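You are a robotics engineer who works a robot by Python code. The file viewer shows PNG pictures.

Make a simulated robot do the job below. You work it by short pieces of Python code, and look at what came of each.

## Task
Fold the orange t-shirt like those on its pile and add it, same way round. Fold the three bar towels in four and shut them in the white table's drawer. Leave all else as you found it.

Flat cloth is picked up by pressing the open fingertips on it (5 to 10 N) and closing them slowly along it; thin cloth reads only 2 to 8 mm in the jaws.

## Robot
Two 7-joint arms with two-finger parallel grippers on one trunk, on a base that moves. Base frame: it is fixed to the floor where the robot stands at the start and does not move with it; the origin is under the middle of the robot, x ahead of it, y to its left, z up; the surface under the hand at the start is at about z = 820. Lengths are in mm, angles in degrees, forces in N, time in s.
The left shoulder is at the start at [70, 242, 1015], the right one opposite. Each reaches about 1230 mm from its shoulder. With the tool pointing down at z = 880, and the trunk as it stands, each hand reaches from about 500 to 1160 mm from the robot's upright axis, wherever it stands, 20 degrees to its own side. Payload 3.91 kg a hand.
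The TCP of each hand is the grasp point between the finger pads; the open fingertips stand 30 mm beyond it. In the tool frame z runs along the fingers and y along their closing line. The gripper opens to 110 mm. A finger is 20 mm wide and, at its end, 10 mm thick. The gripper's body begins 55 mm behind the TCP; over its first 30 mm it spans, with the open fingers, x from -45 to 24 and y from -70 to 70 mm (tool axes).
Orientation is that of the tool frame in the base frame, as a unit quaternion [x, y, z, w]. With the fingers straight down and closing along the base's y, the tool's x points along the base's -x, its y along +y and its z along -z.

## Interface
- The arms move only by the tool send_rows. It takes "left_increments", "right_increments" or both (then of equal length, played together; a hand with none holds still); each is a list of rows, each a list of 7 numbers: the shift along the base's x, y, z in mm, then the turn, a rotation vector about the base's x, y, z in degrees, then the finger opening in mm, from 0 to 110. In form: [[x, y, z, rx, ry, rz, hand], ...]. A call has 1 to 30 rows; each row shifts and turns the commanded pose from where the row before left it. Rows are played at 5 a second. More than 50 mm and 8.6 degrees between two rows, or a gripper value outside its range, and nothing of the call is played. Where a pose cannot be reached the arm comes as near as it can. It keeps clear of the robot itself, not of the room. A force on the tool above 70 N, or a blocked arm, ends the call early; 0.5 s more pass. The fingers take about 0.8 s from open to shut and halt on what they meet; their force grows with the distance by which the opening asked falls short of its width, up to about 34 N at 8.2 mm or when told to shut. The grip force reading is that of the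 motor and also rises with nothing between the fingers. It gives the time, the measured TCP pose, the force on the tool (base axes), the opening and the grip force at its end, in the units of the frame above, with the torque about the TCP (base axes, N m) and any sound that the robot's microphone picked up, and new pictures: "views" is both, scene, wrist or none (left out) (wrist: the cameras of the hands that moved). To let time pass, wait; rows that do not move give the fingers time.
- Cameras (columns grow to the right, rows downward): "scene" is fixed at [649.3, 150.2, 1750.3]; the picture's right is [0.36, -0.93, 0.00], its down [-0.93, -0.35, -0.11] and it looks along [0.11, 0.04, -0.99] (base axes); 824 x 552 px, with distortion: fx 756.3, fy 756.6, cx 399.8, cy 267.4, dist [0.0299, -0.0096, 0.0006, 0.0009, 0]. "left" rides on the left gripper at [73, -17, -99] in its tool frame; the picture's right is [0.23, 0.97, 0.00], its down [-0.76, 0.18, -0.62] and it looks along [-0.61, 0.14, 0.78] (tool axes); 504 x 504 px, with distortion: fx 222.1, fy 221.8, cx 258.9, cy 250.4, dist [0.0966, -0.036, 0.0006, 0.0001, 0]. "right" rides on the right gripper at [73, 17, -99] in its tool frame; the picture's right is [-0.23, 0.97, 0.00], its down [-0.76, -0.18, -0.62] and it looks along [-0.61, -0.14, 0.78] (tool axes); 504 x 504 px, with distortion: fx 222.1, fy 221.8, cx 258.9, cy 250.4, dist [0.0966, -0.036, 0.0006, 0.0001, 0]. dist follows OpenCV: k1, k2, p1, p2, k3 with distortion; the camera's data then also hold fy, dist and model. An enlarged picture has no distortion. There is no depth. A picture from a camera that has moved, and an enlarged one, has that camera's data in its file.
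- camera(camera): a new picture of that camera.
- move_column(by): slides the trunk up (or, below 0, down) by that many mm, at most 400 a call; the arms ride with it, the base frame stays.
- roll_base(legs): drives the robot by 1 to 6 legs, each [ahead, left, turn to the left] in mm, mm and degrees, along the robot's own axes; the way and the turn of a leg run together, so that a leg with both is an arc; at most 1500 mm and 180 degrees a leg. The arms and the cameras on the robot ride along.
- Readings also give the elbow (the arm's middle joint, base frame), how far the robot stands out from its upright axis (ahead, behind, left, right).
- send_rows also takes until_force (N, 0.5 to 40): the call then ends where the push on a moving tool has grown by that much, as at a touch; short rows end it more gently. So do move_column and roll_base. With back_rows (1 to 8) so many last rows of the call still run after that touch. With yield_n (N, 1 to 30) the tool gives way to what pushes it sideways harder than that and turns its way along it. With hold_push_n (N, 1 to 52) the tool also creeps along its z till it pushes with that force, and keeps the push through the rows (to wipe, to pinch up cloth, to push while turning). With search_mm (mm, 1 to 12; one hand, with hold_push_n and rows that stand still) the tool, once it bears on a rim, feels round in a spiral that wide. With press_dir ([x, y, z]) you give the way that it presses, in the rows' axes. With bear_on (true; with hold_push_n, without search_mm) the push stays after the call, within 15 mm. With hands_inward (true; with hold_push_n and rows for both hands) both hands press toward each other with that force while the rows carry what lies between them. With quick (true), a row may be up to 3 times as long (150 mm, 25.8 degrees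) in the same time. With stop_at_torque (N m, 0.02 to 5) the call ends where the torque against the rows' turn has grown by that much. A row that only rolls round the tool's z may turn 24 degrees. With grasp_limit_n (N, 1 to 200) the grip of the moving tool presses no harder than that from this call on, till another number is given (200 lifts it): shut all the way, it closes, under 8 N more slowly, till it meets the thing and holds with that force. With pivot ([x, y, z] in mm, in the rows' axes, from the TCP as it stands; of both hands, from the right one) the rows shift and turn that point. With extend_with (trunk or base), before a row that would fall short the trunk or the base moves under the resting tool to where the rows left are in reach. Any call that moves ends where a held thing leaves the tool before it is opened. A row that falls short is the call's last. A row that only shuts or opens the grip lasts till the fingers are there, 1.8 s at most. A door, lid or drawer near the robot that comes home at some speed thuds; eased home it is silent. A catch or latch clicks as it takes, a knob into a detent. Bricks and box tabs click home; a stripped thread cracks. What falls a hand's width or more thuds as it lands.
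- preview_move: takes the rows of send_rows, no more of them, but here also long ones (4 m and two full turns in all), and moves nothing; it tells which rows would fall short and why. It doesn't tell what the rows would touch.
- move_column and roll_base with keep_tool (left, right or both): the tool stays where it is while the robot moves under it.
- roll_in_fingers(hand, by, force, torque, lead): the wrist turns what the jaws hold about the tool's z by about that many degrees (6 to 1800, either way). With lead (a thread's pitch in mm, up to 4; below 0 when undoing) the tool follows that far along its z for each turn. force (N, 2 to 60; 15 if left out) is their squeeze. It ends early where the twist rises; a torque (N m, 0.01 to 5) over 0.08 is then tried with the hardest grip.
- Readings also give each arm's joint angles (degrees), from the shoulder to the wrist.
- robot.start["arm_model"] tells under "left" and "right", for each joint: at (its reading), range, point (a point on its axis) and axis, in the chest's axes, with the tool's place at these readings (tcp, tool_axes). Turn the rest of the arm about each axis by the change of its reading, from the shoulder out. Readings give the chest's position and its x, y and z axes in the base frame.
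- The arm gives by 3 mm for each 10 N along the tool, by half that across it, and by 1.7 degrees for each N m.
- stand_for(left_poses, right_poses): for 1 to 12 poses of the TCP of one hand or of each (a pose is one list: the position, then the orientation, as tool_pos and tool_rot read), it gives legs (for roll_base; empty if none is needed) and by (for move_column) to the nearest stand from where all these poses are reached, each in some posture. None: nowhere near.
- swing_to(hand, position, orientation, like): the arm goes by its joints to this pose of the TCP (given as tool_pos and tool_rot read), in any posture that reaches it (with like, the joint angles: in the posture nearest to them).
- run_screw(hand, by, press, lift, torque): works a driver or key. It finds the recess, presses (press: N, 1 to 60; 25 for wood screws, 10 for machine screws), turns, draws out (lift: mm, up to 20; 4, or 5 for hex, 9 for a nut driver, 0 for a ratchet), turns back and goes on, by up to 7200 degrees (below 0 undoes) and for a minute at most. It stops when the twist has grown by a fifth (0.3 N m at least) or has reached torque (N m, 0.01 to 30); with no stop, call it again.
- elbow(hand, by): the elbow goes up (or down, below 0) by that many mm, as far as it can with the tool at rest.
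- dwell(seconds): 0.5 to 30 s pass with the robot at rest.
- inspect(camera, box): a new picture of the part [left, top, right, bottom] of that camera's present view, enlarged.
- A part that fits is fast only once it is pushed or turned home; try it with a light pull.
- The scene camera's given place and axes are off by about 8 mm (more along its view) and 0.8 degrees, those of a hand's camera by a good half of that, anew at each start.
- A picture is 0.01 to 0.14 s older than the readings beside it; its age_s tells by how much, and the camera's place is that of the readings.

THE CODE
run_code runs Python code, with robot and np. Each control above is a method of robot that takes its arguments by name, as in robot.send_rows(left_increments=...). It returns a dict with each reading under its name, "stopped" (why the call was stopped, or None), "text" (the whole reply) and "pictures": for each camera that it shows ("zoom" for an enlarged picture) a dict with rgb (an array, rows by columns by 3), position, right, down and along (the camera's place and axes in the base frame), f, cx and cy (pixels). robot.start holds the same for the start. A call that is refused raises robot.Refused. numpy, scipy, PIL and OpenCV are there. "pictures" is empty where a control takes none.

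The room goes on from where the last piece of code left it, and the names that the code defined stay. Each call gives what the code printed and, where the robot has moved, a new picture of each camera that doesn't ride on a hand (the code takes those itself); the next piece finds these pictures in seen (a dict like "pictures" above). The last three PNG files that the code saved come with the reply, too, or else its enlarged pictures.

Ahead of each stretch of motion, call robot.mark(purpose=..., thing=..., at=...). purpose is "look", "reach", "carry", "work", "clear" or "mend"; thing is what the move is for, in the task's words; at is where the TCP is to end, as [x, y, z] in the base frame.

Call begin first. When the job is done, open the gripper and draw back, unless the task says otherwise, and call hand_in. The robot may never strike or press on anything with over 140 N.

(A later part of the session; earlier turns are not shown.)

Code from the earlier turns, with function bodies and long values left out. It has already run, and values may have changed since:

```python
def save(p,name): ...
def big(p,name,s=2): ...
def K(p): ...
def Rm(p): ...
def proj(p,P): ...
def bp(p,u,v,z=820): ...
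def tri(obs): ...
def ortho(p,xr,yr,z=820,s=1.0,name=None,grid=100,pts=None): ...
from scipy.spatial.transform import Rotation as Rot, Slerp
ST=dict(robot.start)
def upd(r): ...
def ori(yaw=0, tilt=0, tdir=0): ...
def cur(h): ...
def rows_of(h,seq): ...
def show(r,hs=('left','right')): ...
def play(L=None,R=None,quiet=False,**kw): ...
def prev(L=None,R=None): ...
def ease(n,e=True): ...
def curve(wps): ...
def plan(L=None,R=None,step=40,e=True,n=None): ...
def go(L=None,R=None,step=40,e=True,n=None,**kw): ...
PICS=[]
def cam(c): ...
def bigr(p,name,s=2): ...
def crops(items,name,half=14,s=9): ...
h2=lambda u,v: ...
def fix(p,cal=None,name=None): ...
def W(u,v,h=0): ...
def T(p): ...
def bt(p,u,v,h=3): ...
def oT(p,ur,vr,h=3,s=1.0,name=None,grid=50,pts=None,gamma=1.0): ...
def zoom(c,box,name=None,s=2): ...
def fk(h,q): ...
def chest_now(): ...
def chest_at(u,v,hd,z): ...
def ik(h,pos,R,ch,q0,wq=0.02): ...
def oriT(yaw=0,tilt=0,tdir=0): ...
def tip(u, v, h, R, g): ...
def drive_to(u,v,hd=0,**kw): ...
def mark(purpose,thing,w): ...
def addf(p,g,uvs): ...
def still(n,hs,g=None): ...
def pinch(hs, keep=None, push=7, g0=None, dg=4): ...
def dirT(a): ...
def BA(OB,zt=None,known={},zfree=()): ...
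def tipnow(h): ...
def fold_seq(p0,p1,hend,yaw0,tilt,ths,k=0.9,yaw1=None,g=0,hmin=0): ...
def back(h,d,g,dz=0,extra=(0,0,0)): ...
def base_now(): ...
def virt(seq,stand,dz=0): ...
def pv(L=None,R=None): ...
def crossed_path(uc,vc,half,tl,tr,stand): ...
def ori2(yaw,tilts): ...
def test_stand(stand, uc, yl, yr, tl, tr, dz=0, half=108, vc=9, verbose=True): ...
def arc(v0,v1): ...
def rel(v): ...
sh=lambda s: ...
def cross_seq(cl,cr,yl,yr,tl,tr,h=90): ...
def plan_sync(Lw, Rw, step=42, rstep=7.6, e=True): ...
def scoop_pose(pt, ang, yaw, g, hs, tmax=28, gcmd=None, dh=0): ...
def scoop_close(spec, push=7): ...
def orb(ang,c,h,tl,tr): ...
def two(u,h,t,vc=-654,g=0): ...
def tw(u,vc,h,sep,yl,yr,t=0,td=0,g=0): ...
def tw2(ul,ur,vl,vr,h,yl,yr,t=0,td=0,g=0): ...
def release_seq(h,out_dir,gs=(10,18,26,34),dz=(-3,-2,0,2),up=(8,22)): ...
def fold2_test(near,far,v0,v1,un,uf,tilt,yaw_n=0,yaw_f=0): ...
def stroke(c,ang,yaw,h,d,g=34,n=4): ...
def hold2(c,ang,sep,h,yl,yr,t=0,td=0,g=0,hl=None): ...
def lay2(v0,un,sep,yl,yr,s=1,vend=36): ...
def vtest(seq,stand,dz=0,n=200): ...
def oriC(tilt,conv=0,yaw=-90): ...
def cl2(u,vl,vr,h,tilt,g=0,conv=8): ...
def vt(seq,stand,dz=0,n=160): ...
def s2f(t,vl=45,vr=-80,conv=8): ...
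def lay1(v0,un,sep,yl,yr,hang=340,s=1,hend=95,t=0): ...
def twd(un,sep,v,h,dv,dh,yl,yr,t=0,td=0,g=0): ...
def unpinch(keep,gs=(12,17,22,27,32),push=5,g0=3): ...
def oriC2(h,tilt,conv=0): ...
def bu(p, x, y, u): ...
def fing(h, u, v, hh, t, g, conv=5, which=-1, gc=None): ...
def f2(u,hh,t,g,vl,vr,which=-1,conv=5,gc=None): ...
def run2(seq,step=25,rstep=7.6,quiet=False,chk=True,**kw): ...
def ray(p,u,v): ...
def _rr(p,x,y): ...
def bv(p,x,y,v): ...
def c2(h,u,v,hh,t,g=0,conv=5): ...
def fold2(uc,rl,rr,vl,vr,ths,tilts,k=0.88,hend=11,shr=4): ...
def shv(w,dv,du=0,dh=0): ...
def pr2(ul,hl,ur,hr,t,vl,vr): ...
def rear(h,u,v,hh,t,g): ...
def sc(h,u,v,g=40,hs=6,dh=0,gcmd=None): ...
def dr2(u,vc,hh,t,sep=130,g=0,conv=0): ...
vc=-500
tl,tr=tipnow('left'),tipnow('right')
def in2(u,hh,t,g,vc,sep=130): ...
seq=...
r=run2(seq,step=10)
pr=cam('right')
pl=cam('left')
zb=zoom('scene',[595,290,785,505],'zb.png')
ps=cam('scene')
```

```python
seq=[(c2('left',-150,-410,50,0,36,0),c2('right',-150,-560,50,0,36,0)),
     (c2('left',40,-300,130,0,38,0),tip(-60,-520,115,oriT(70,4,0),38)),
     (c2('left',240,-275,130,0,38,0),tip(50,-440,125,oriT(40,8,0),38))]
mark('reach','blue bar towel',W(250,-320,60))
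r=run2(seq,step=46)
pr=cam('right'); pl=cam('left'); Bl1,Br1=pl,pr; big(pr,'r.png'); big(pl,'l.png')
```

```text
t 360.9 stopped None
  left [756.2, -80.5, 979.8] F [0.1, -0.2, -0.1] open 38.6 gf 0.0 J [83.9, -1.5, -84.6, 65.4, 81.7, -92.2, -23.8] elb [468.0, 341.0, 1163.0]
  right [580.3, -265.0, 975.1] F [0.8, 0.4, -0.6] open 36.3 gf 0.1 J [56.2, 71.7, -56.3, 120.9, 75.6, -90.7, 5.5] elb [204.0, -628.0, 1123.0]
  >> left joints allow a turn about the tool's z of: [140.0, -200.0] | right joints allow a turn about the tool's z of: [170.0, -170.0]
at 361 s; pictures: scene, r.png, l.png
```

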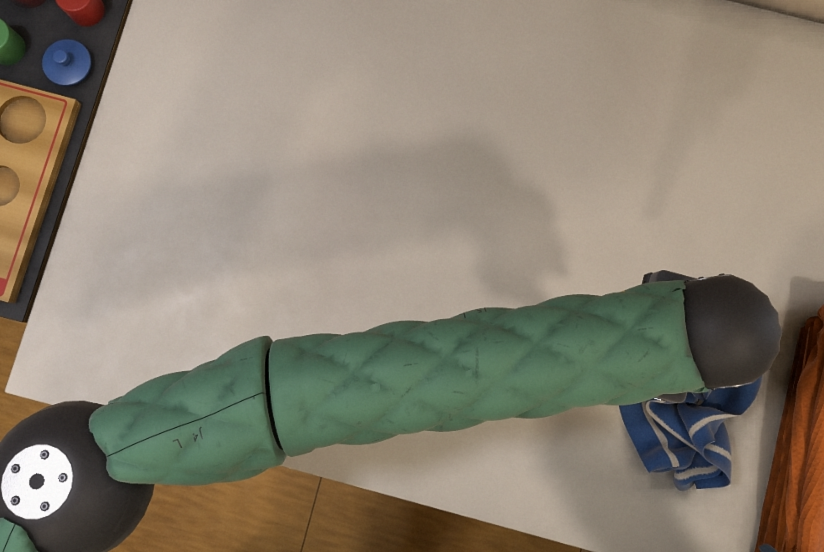

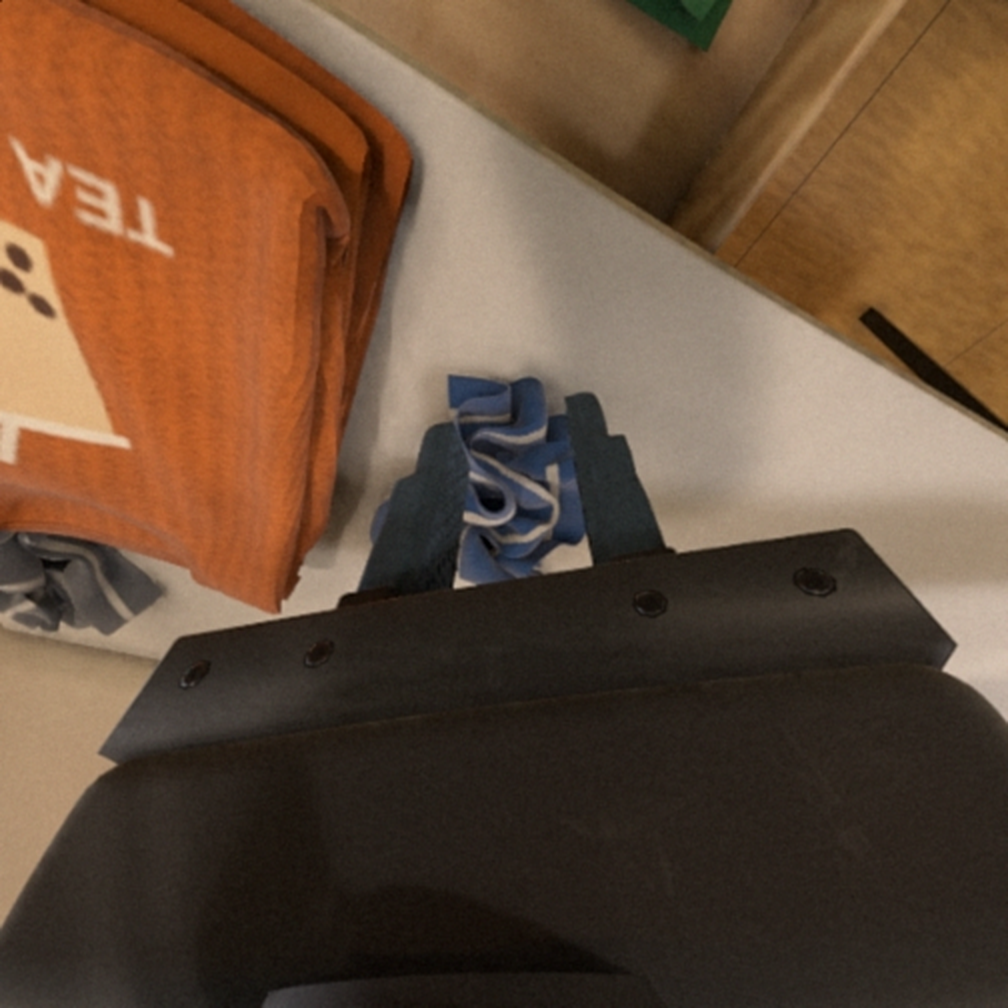

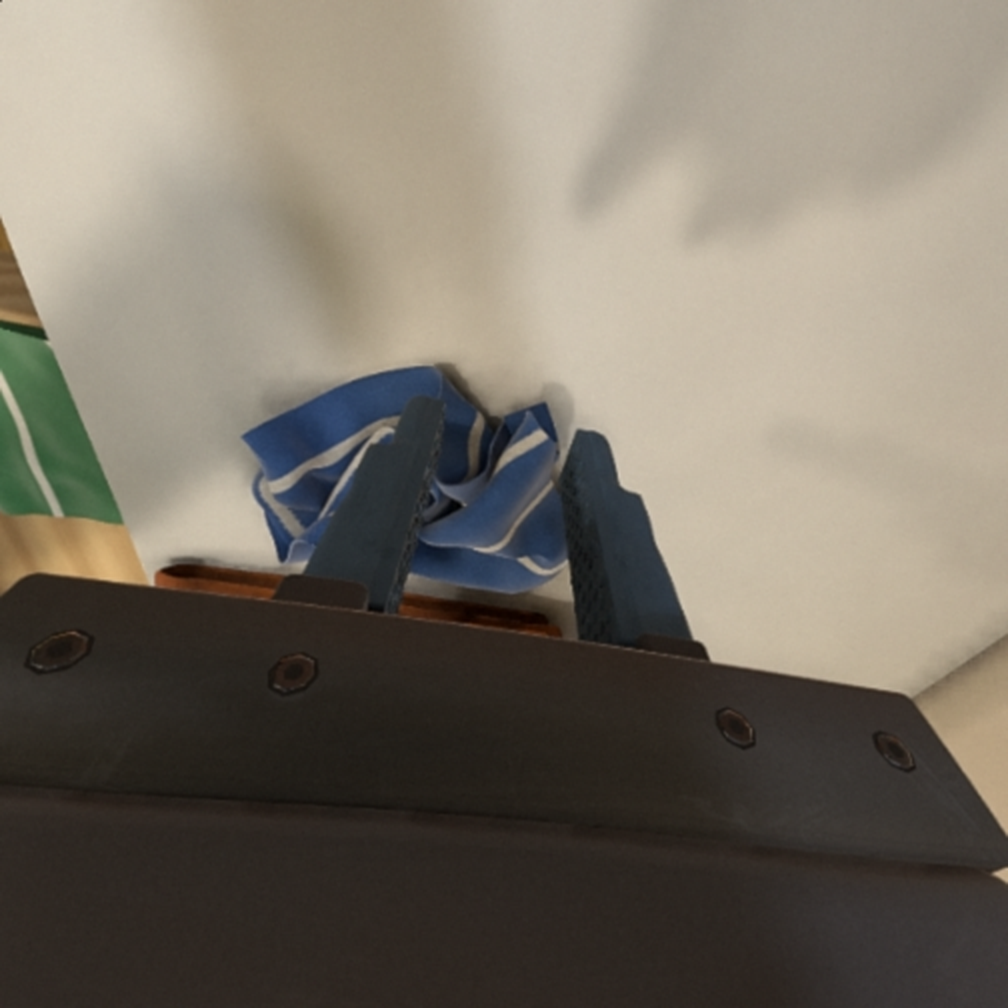

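```python
Bzl=zoom('left',[110,150,300,310],'zl.png'); Bzr=zoom('right',[195,175,315,300],'zr.png')
def crop(p,box,name,s=6):
    from PIL import Image
    im=Image.fromarray(p['rgb']).crop(box); im=im.resize((im.width*s,im.height*s),Image.BICUBIC); im.save(name)
idx=[i for i,p in enumerate(PICS) if p.get('name')=='left' and p.get('dist') is not None and abs(T(np.array(p['position']))[1]+360)<25 and T(np.array(p['position']))[2]>100]
print([(i,np.round(T(np.array(PICS[i]['position'])))) for i in idx])
crop(PICS[idx[0]],(375,110,504,275),'c.png',7)
```

```text
[(56, array([ 479., -362.,  341.])), (58, array([ 418., -337.,  581.])), (145, array([ -79., -363.,  151.])), (149, array([-196., -362.,  110.]))]
at 361 s; pictures: zl.png, zr.png, c.png
```

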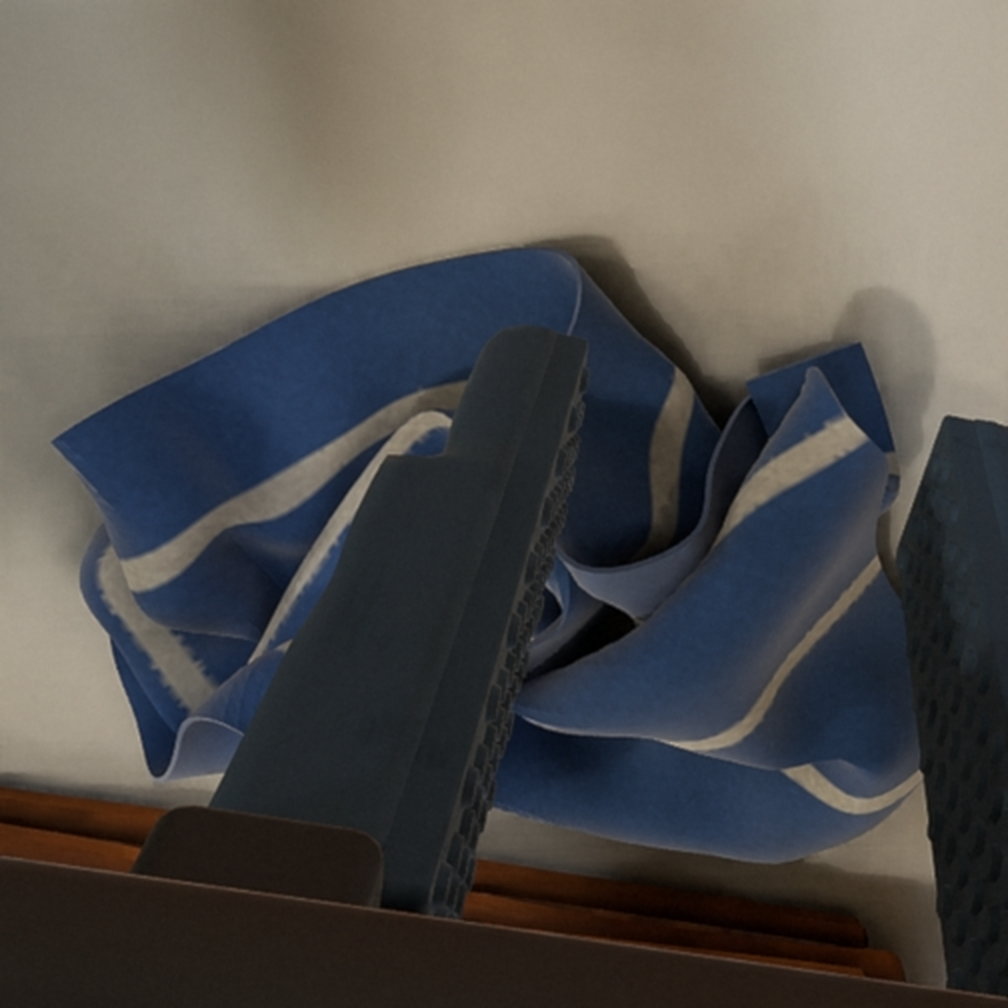

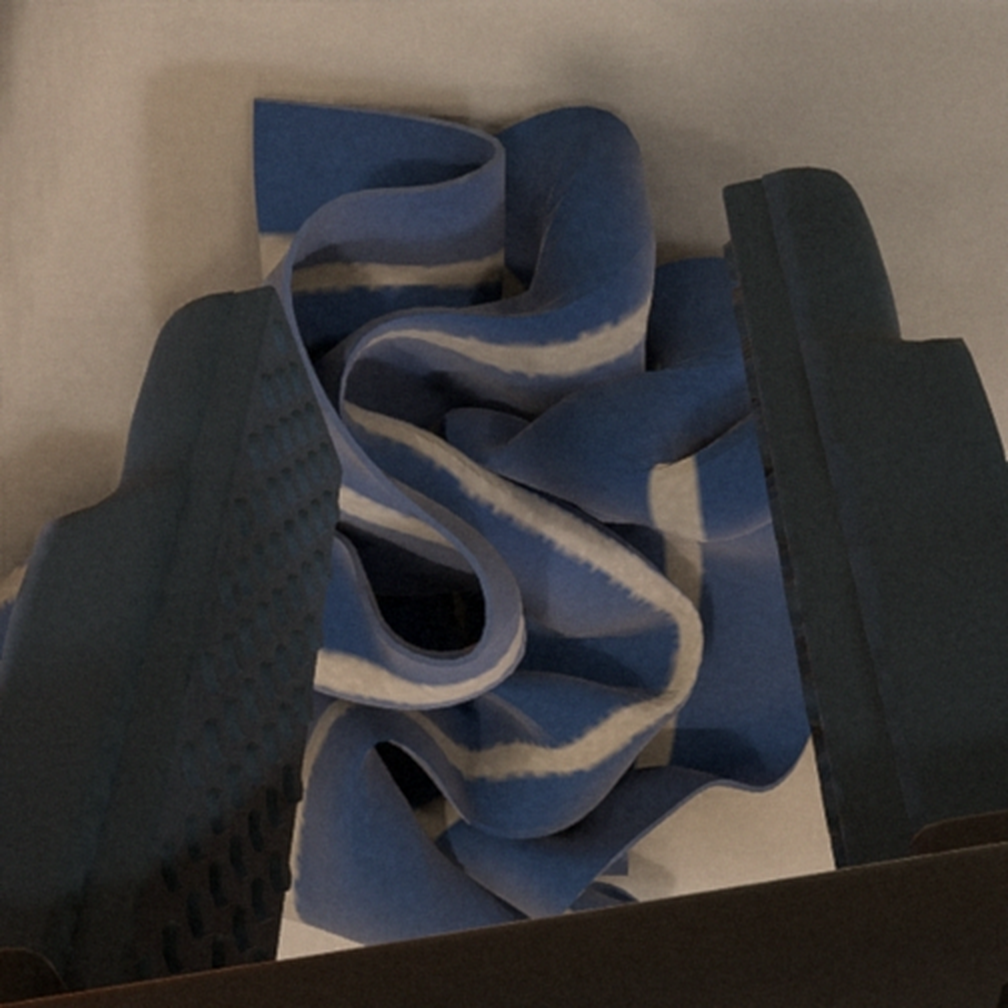

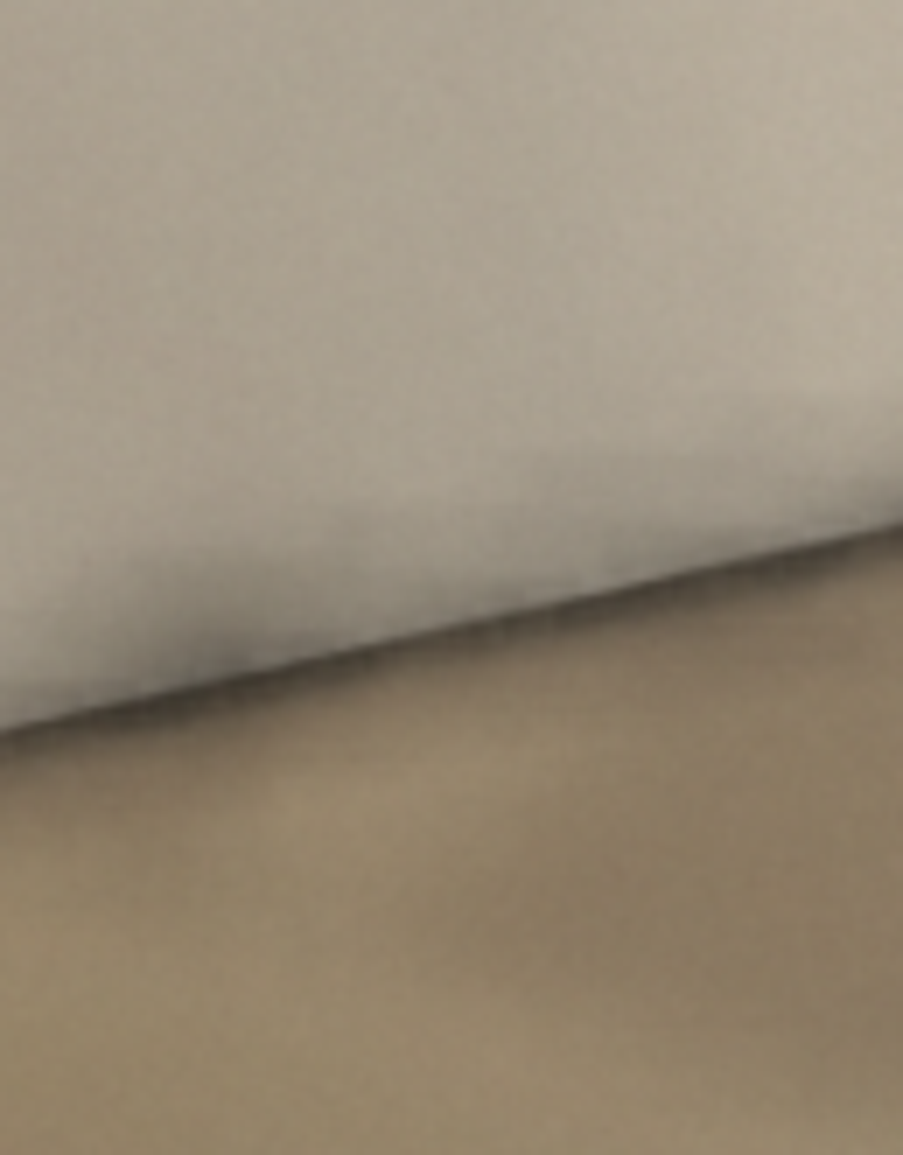

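```python
def t3(*obs):
    r=tri([(fix(p),*h2(x,y)) for p,x,y in obs]); return np.round(T(r[0]),1),np.round(r[1],1)
L347=PICS[145]
print('A right/left347',t3((Bzr,255,100),(L347,779,476)))
print('A + scene a',t3((Bzr,255,100),(L347,779,476),(zb,953,1012)))
print('A + scene b',t3((Bzr,255,100),(L347,779,476),(zb,1125,990)))
print('curl',t3((Bzr,500,150),(L347,808,420)), t3((Bzr,500,150),(zb,953,1012)))
print('C',t3((zb,717,933),(Bzl,52,442)), t3((zb,717,933),(Bzl,52,442),(L347,985,259)))
print('C stripe end',t3((zb,850,900),(Bzl,128,575)))
print('C side',t3((zb,548,460),(Bzl,560,252)))
print('B',t3((zb,636,195),(Bzl,861,343)),t3((zb,673,302),(Bzl,749,382)),t3((zb,648,233),(Bzl,812,368)),t3((zb,760,160),(Bzl,897,462)))
crop(L347,(375,110,504,275),'c.png',7)
```

```text
A right/left347 (array([ 116.3, -461.4,    4.9]), array([0.9, 0.9]))
A + scene a (array([ 108. , -450.4,    6.7]), array([12.6,  8.3, 19.9]))
A + scene b (array([ 117.2, -463.5,    5.5]), array([2.7, 2.1, 4.3]))
curl (array([ 100.7, -427.3,   12.8]), array([2.1, 2.1])) (array([ 103.1, -426.3,   12.9]), array([0.7, 0.7]))
C (array([ 108. , -361.2,   35.6]), array([0.9, 0.9])) (array([ 105.1, -365.9,   25.9]), array([2.9, 2.5, 1.4]))
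C stripe end (array([ 123.2, -386.1,   43.3]), array([0.5, 0.5]))
C side (array([ 202.7, -308.4,   11.2]), array([0.3, 0.3]))
B (array([ 269.1, -317. ,    4.8]), array([0.5, 0.5])) (array([ 246.4, -329.6,    9.2]), array([0.2, 0.2])) (array([ 258.3, -315.9,   24.1]), array([1.1, 1.1])) (array([ 284.5, -343.2,    7.1]), array([0.5, 0.5]))
at 361 s; pictures: c.png
```

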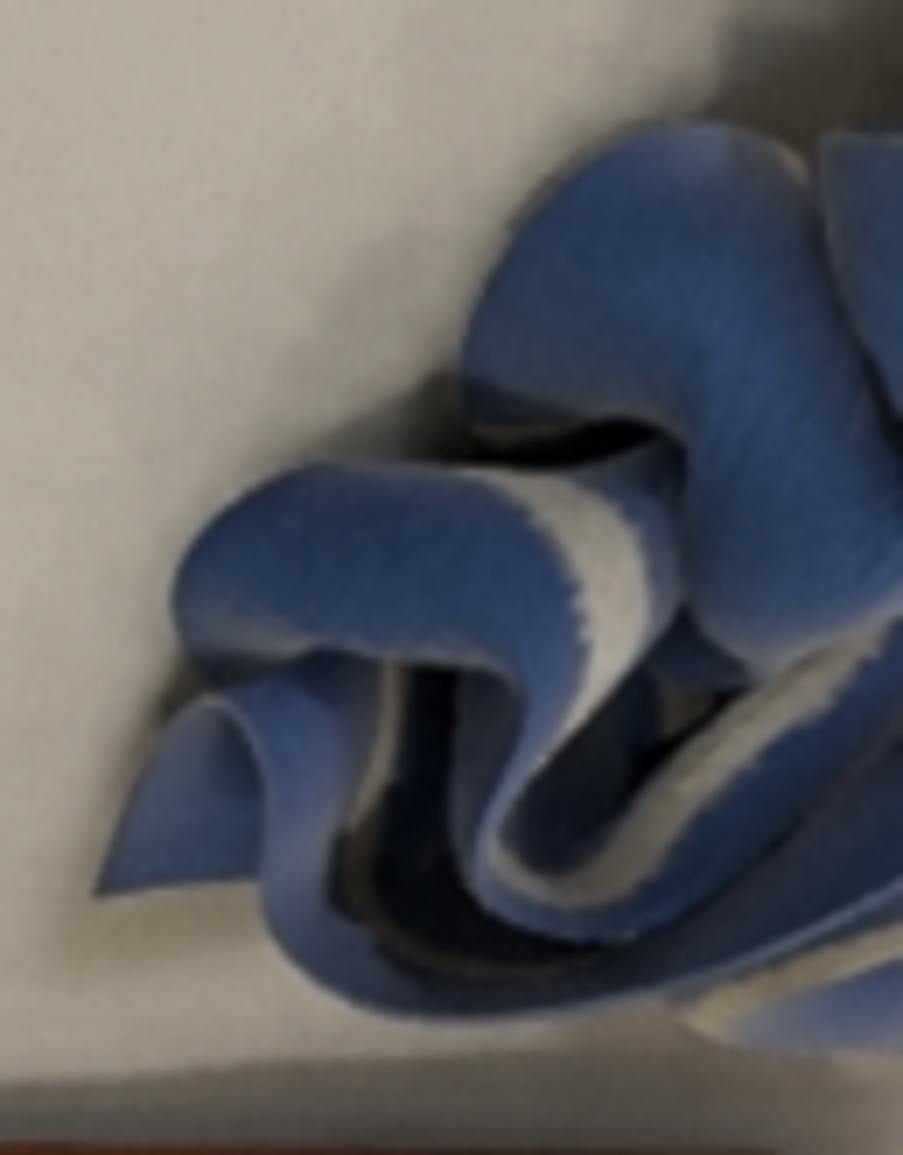

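```python
Rc=oriT(-105,57,-15); zc=Rot.from_euler('z',-5.85,degrees=True).apply(Rc.apply([0,0,1])); print(zc)
C0=np.array([122,-364.5,35.])
def at(P0,R,back,g):
    z=Rot.from_euler('z',-5.85,degrees=True).apply(R.apply([0,0,1])); q=np.array(P0)-z*back
    return tip(q[0],q[1],q[2],R,g)
seq=[(tip(120,-290,120,oriT(-98,30,-15),40),tip(80,-520,170,oriT(35,4,0),38)),(at(C0,Rc,75,42),tip(110,-580,200,oriT(20,0,0),38)),(at(C0,Rc,24,42),tip(115,-590,200,oriT(15,0,0),38))]
mark('reach','blue bar towel',at(C0,Rc,0,0))
r=run2(seq,step=40)
zl=zoom('left',[150,130,370,330],'zl.png'); pr=cam('right'); big(pr,'r.png')
```

```text
[ 0.8 -0.2 -0.5]
t 363.8 stopped None
  left [602.9, -175.7, 884.1] F [0.0, -0.6, -0.2] open 41.3 gf 0.1 J [82.3, -2.3, -107.2, 98.5, 20.9, -80.6, 12.4] elb [465.0, 334.0, 1134.0]
  right [663.5, -407.3, 1049.7] F [0.4, 0.2, -0.6] open 36.3 gf 0.1 J [62.2, 71.1, -51.9, 100.7, 82.9, -102.4, 10.3] elb [216.0, -625.0, 1143.0]
  >> left joints allow a turn about the tool's z of: [110.0, -180.0] | right joints allow a turn about the tool's z of: [160.0, -180.0]
at 364 s; pictures: scene, zl.png, r.png
```

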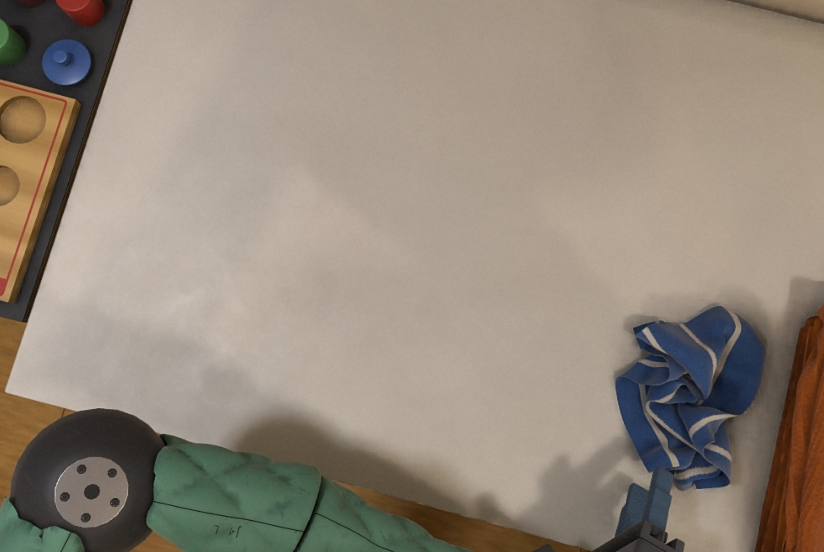

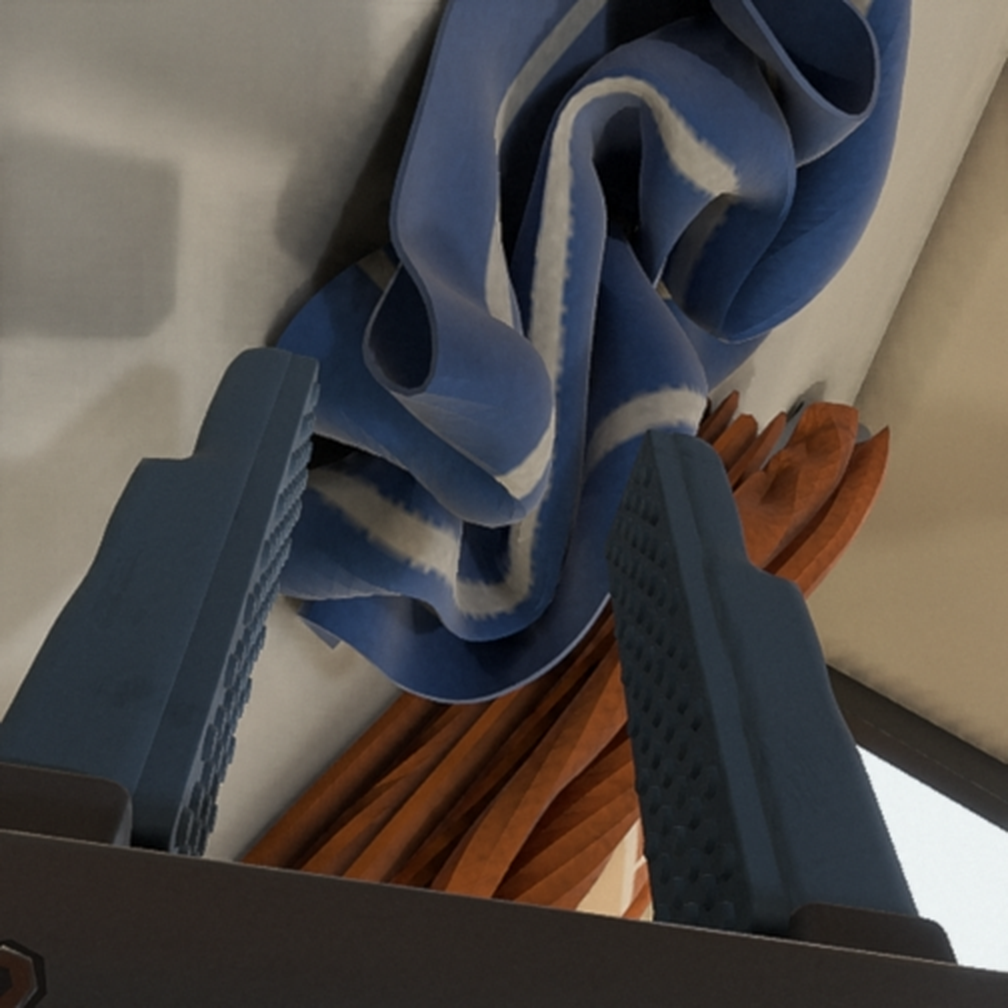

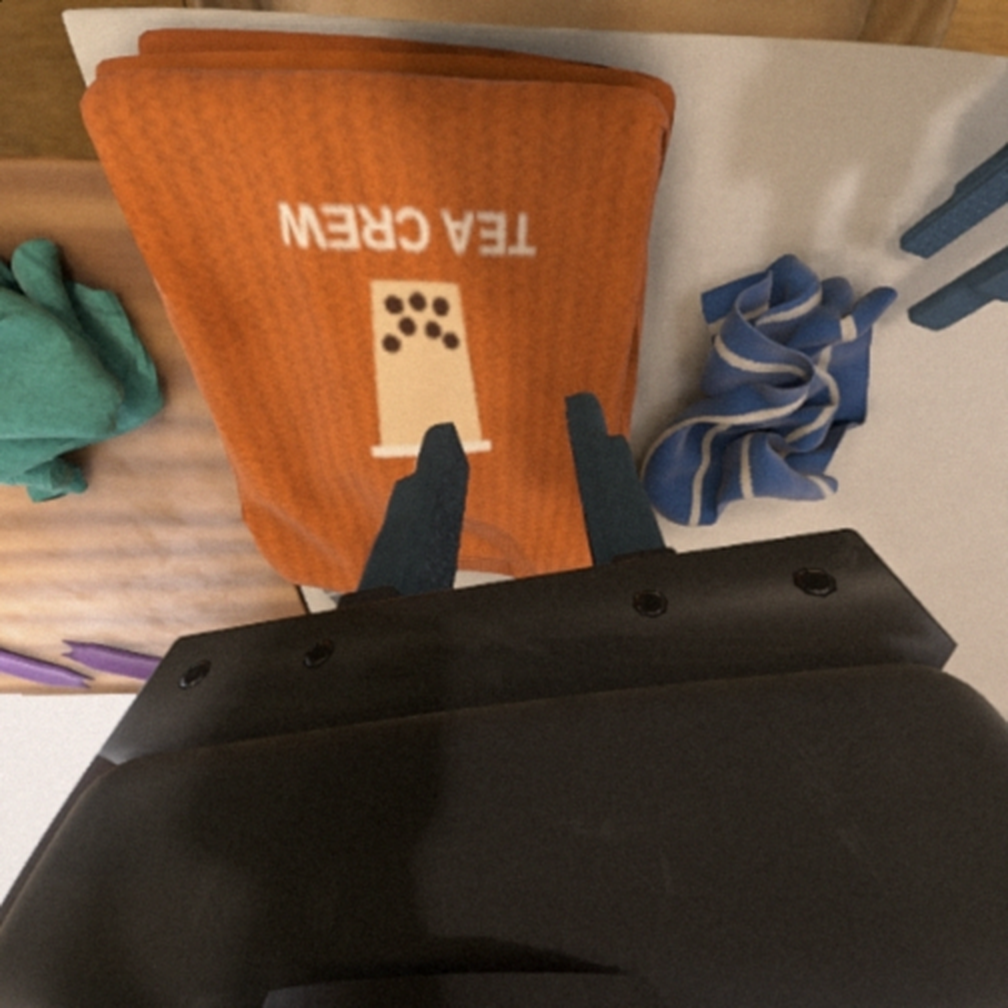

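```python
C1=C0+np.array([1,0,-2])
a,b=plan_sync([at(C1,Rc,0,38),at(C1,Rc,0,16),at(C1,Rc,0,0)],[cur('right')]*3,step=14); r=play(a,None,quiet=True)
r=robot.send_rows(**still(2,['left'])); upd(r); show(r)
if ST['left_opening']>1:
    seq=[(tip(135,-345,120,oriT(-100,40,-15),0),tip(115,-560,210,oriT(20,0,0),38)),(tip(170,-290,300,oriT(-95,15,0),0),tip(110,-510,210,oriT(40,0,0),38)),(tip(190,-200,470,oriT(-90,8,0),0),tip(110,-470,200,oriT(65,5,90),38))]
    mark('work','blue bar towel',seq[-1][0])
    r=run2(seq,step=42)
ps=cam('scene'); pr=cam('right'); pl=cam('left'); big(ps,'s.png'); big(pr,'r.png'); big(pl,'l.png')
```

```text
t 365.9 stopped None
  left [624.5, -177.5, 869.2] F [0.0, -0.7, 0.2] open 2.3 gf 33.8 J [81.3, -2.5, -107.5, 95.3, 20.0, -77.9, 11.9] elb [463.0, 332.0, 1124.0]
  right [664.0, -407.5, 1049.3] F [0.6, 0.5, -0.6] open 36.3 gf 0.1 J [62.2, 71.1, -51.9, 100.6, 82.8, -102.4, 10.2] elb [217.0, -625.0, 1143.0]
  >> left joints allow a turn about the tool's z of: [110.0, -180.0]
t 369.9 stopped None
  left [694.5, -12.4, 1319.6] F [0.1, -0.3, -0.7] open 2.3 gf 33.8 J [106.4, 7.3, -79.5, 78.0, 94.9, -102.3, -18.1] elb [440.0, 422.0, 1376.0]
  right [646.1, -290.4, 1050.2] F [0.8, 0.6, -0.4] open 36.3 gf 0.0 J [63.5, 66.4, -53.2, 107.3, 87.2, -101.1, -27.4] elb [253.0, -603.0, 1128.0]
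  >> left joints allow a turn about the tool's z of: [150.0, -190.0] | right joints allow a turn about the tool's z of: [200.0, -140.0]
at 371 s; pictures: scene, s.png, r.png, l.png
```

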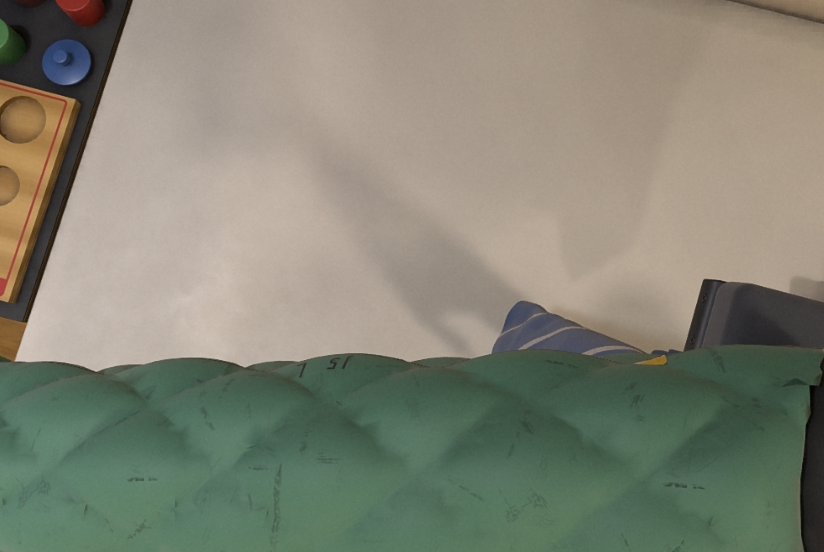

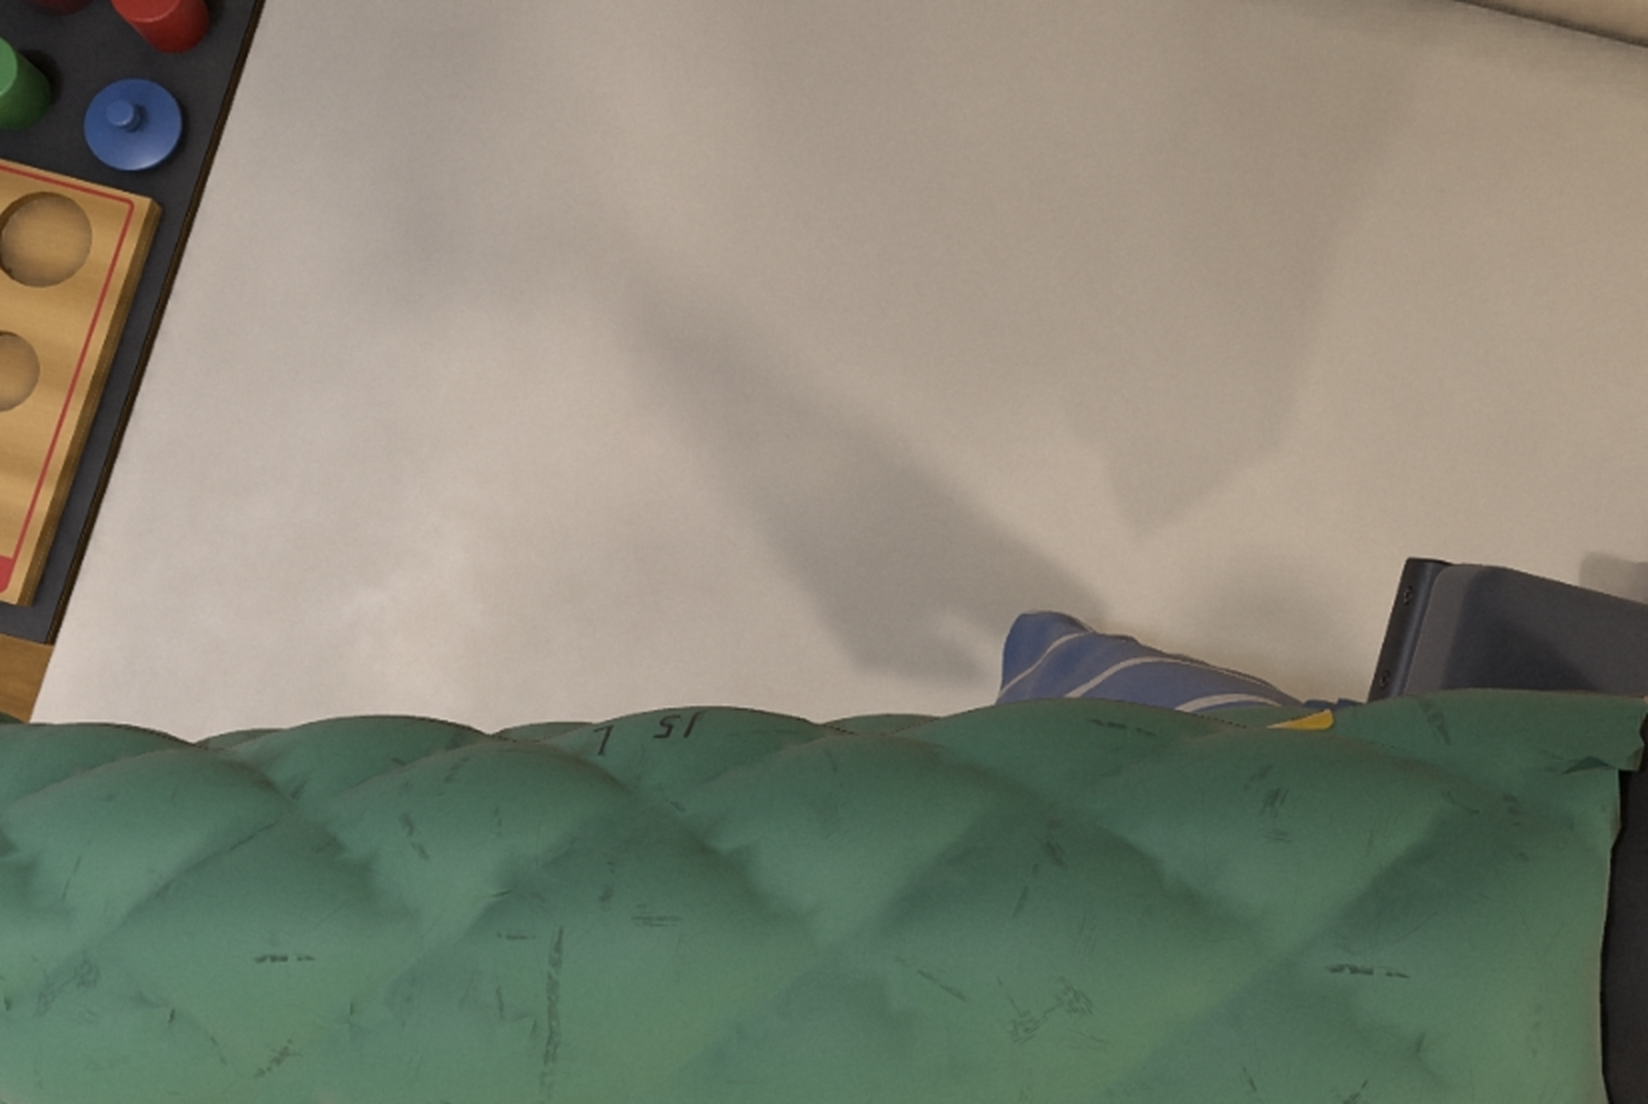

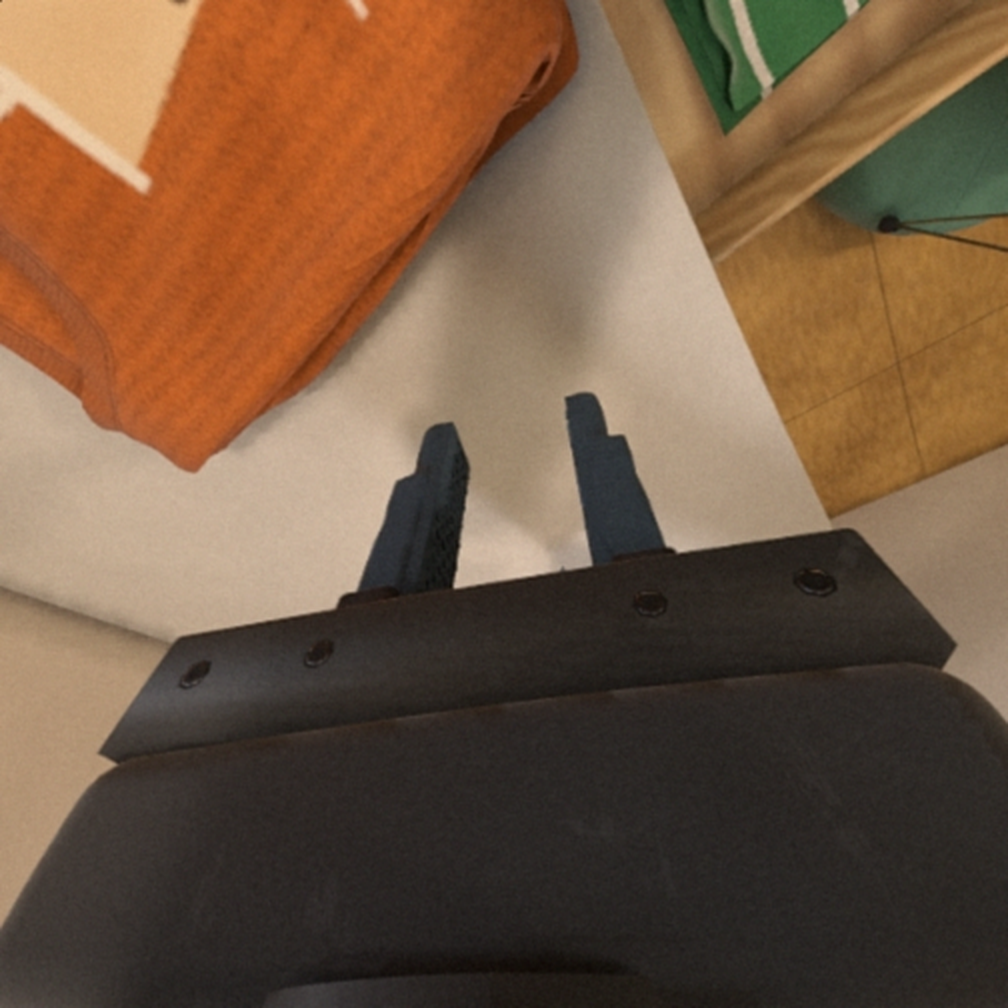

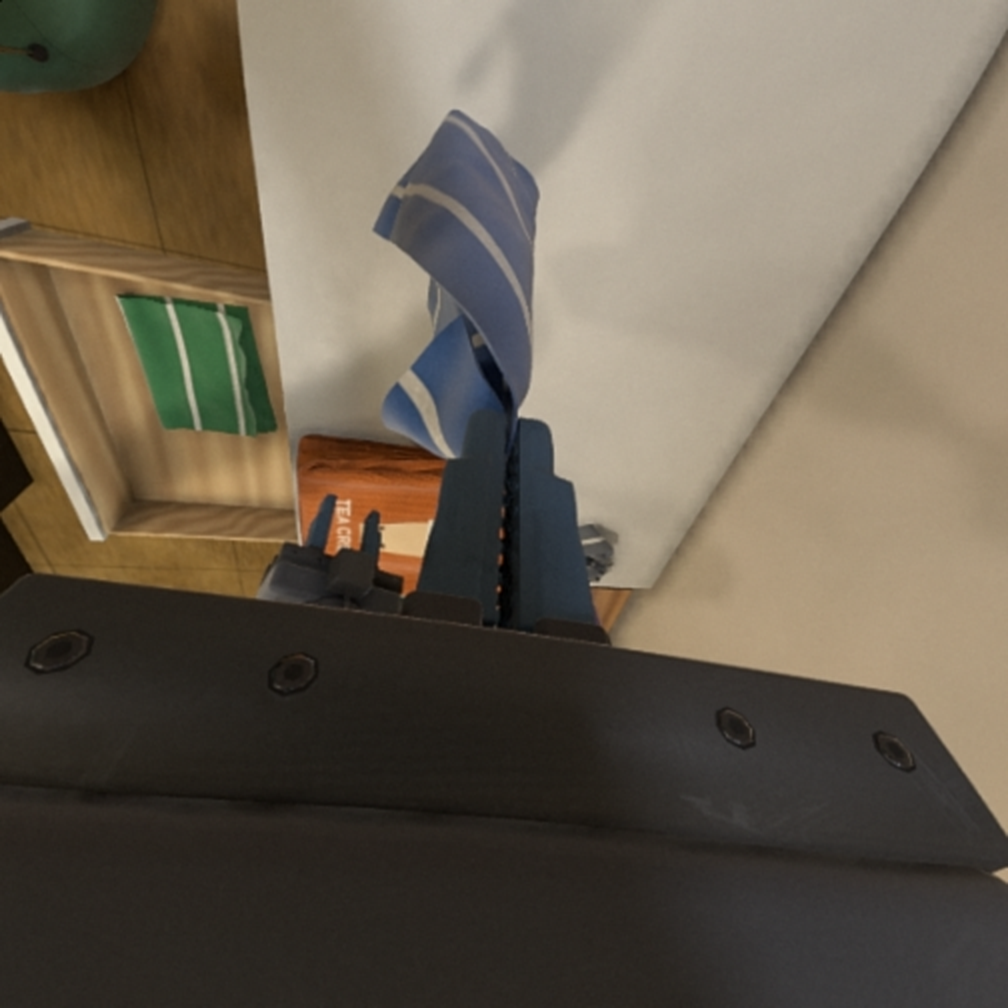

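```python
Rw=[tip(150,-420,205,oriT(85,45,88),38),tip(165,-400,210,oriT(90,82,88),38)]
a,b=plan_sync([cur('left')]*2,Rw,step=40); t=prev(None,b)['text']
mark('reach','blue bar towel',W(150,-200,250))
if 'every row' in t: r=play(None,b)
pr=cam('right'); pl=cam('left'); ps=cam('scene'); big(pr,'r.png'); big(pl,'l.png')
```

```text
PREVIEW every row is in reach
t 377.5 stopped None
  right [696.4, -243.1, 1034.0] F [0.8, 0.4, -0.5] open 36.3 gf 0.1 J [37.1, 59.0, -30.6, 90.2, 143.9, -74.2, -79.6] elb [225.0, -576.0, 1000.0]
  >> right joints allow a turn about the tool's z of: [260.0, -110.0]
at 378 s; pictures: scene, r.png, l.png
```

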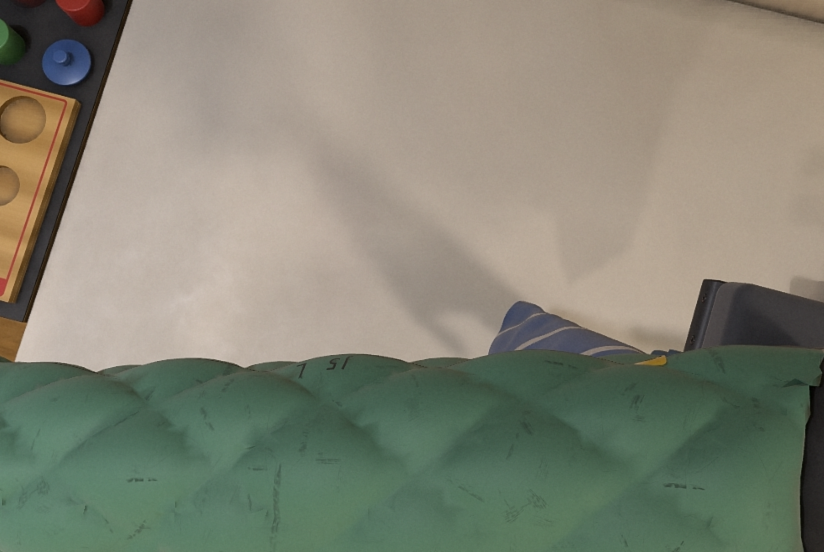

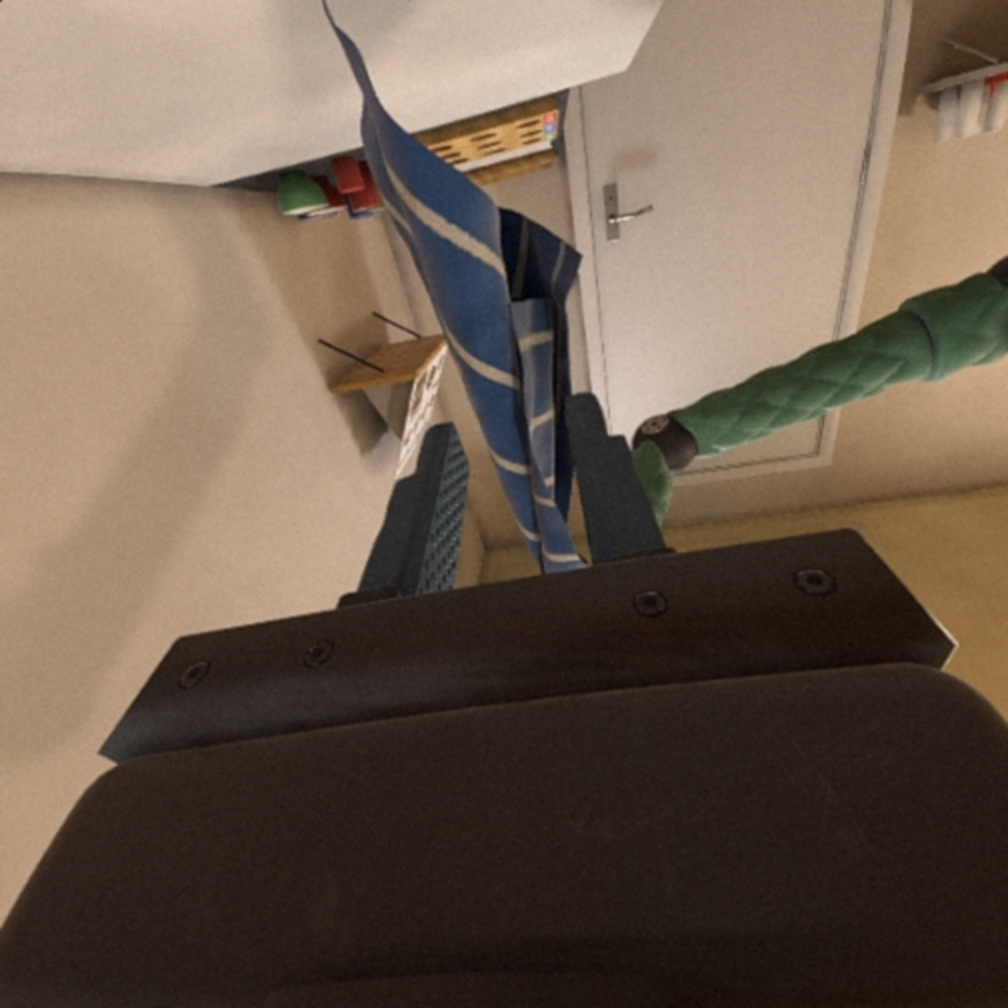

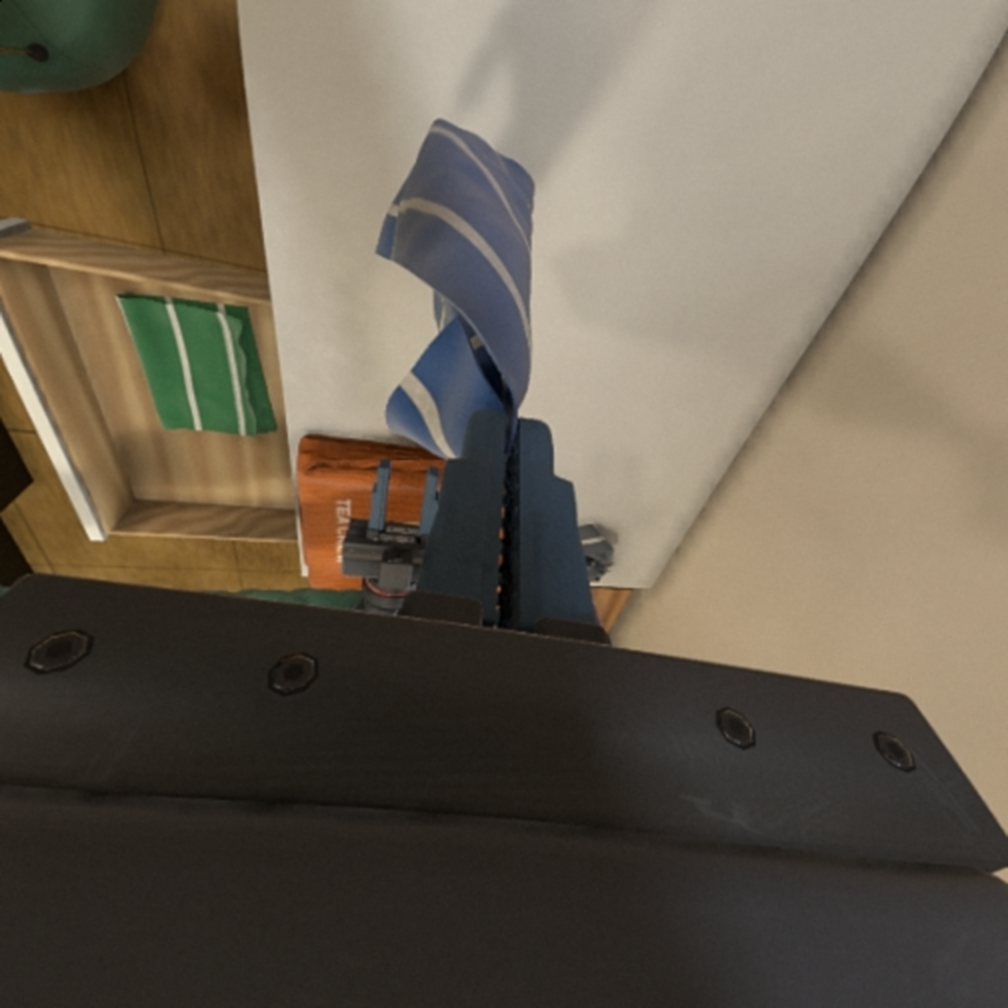

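```python
def zs(c,box,name,rot=0):
    z=zoom(c,box,name)
    return z
zr=zoom('right',[140,0,340,300],'zr.png'); zl=zoom('left',[160,45,300,245],'zl.png')
print('X',t3((pr,581,258),(pl,376,251)))
print(t3((pr,500,210),(pl,438,120)))
for px in [(325,0),(365,95),(500,210),(512,300),(552,298),(585,565)]: print(px,[np.round(bv(pr,*h2(*px),v)) for v in (-260,-200)])
```

```text
X (array([ 126.1, -222.6,  178.8]), array([0.4, 0.4]))
(array([ 171.4, -138. ,  143.3]), array([6.1, 6.1]))
(325, 0) [array([ 225., -260.,   60.]), array([ 243., -200.,   40.])]
(365, 95) [array([ 220., -260.,   92.]), array([ 236., -200.,   79.])]
(500, 210) [array([ 167., -260.,  146.]), array([ 172., -200.,  145.])]
(512, 300) [array([ 170., -260.,  189.]), array([ 175., -200.,  196.])]
(552, 298) [array([ 147., -260.,  192.]), array([ 148., -200.,  200.])]
(585, 565) [array([ 151., -260.,  393.]), array([ 153., -200.,  443.])]
at 378 s; pictures: zr.png, zl.png
```

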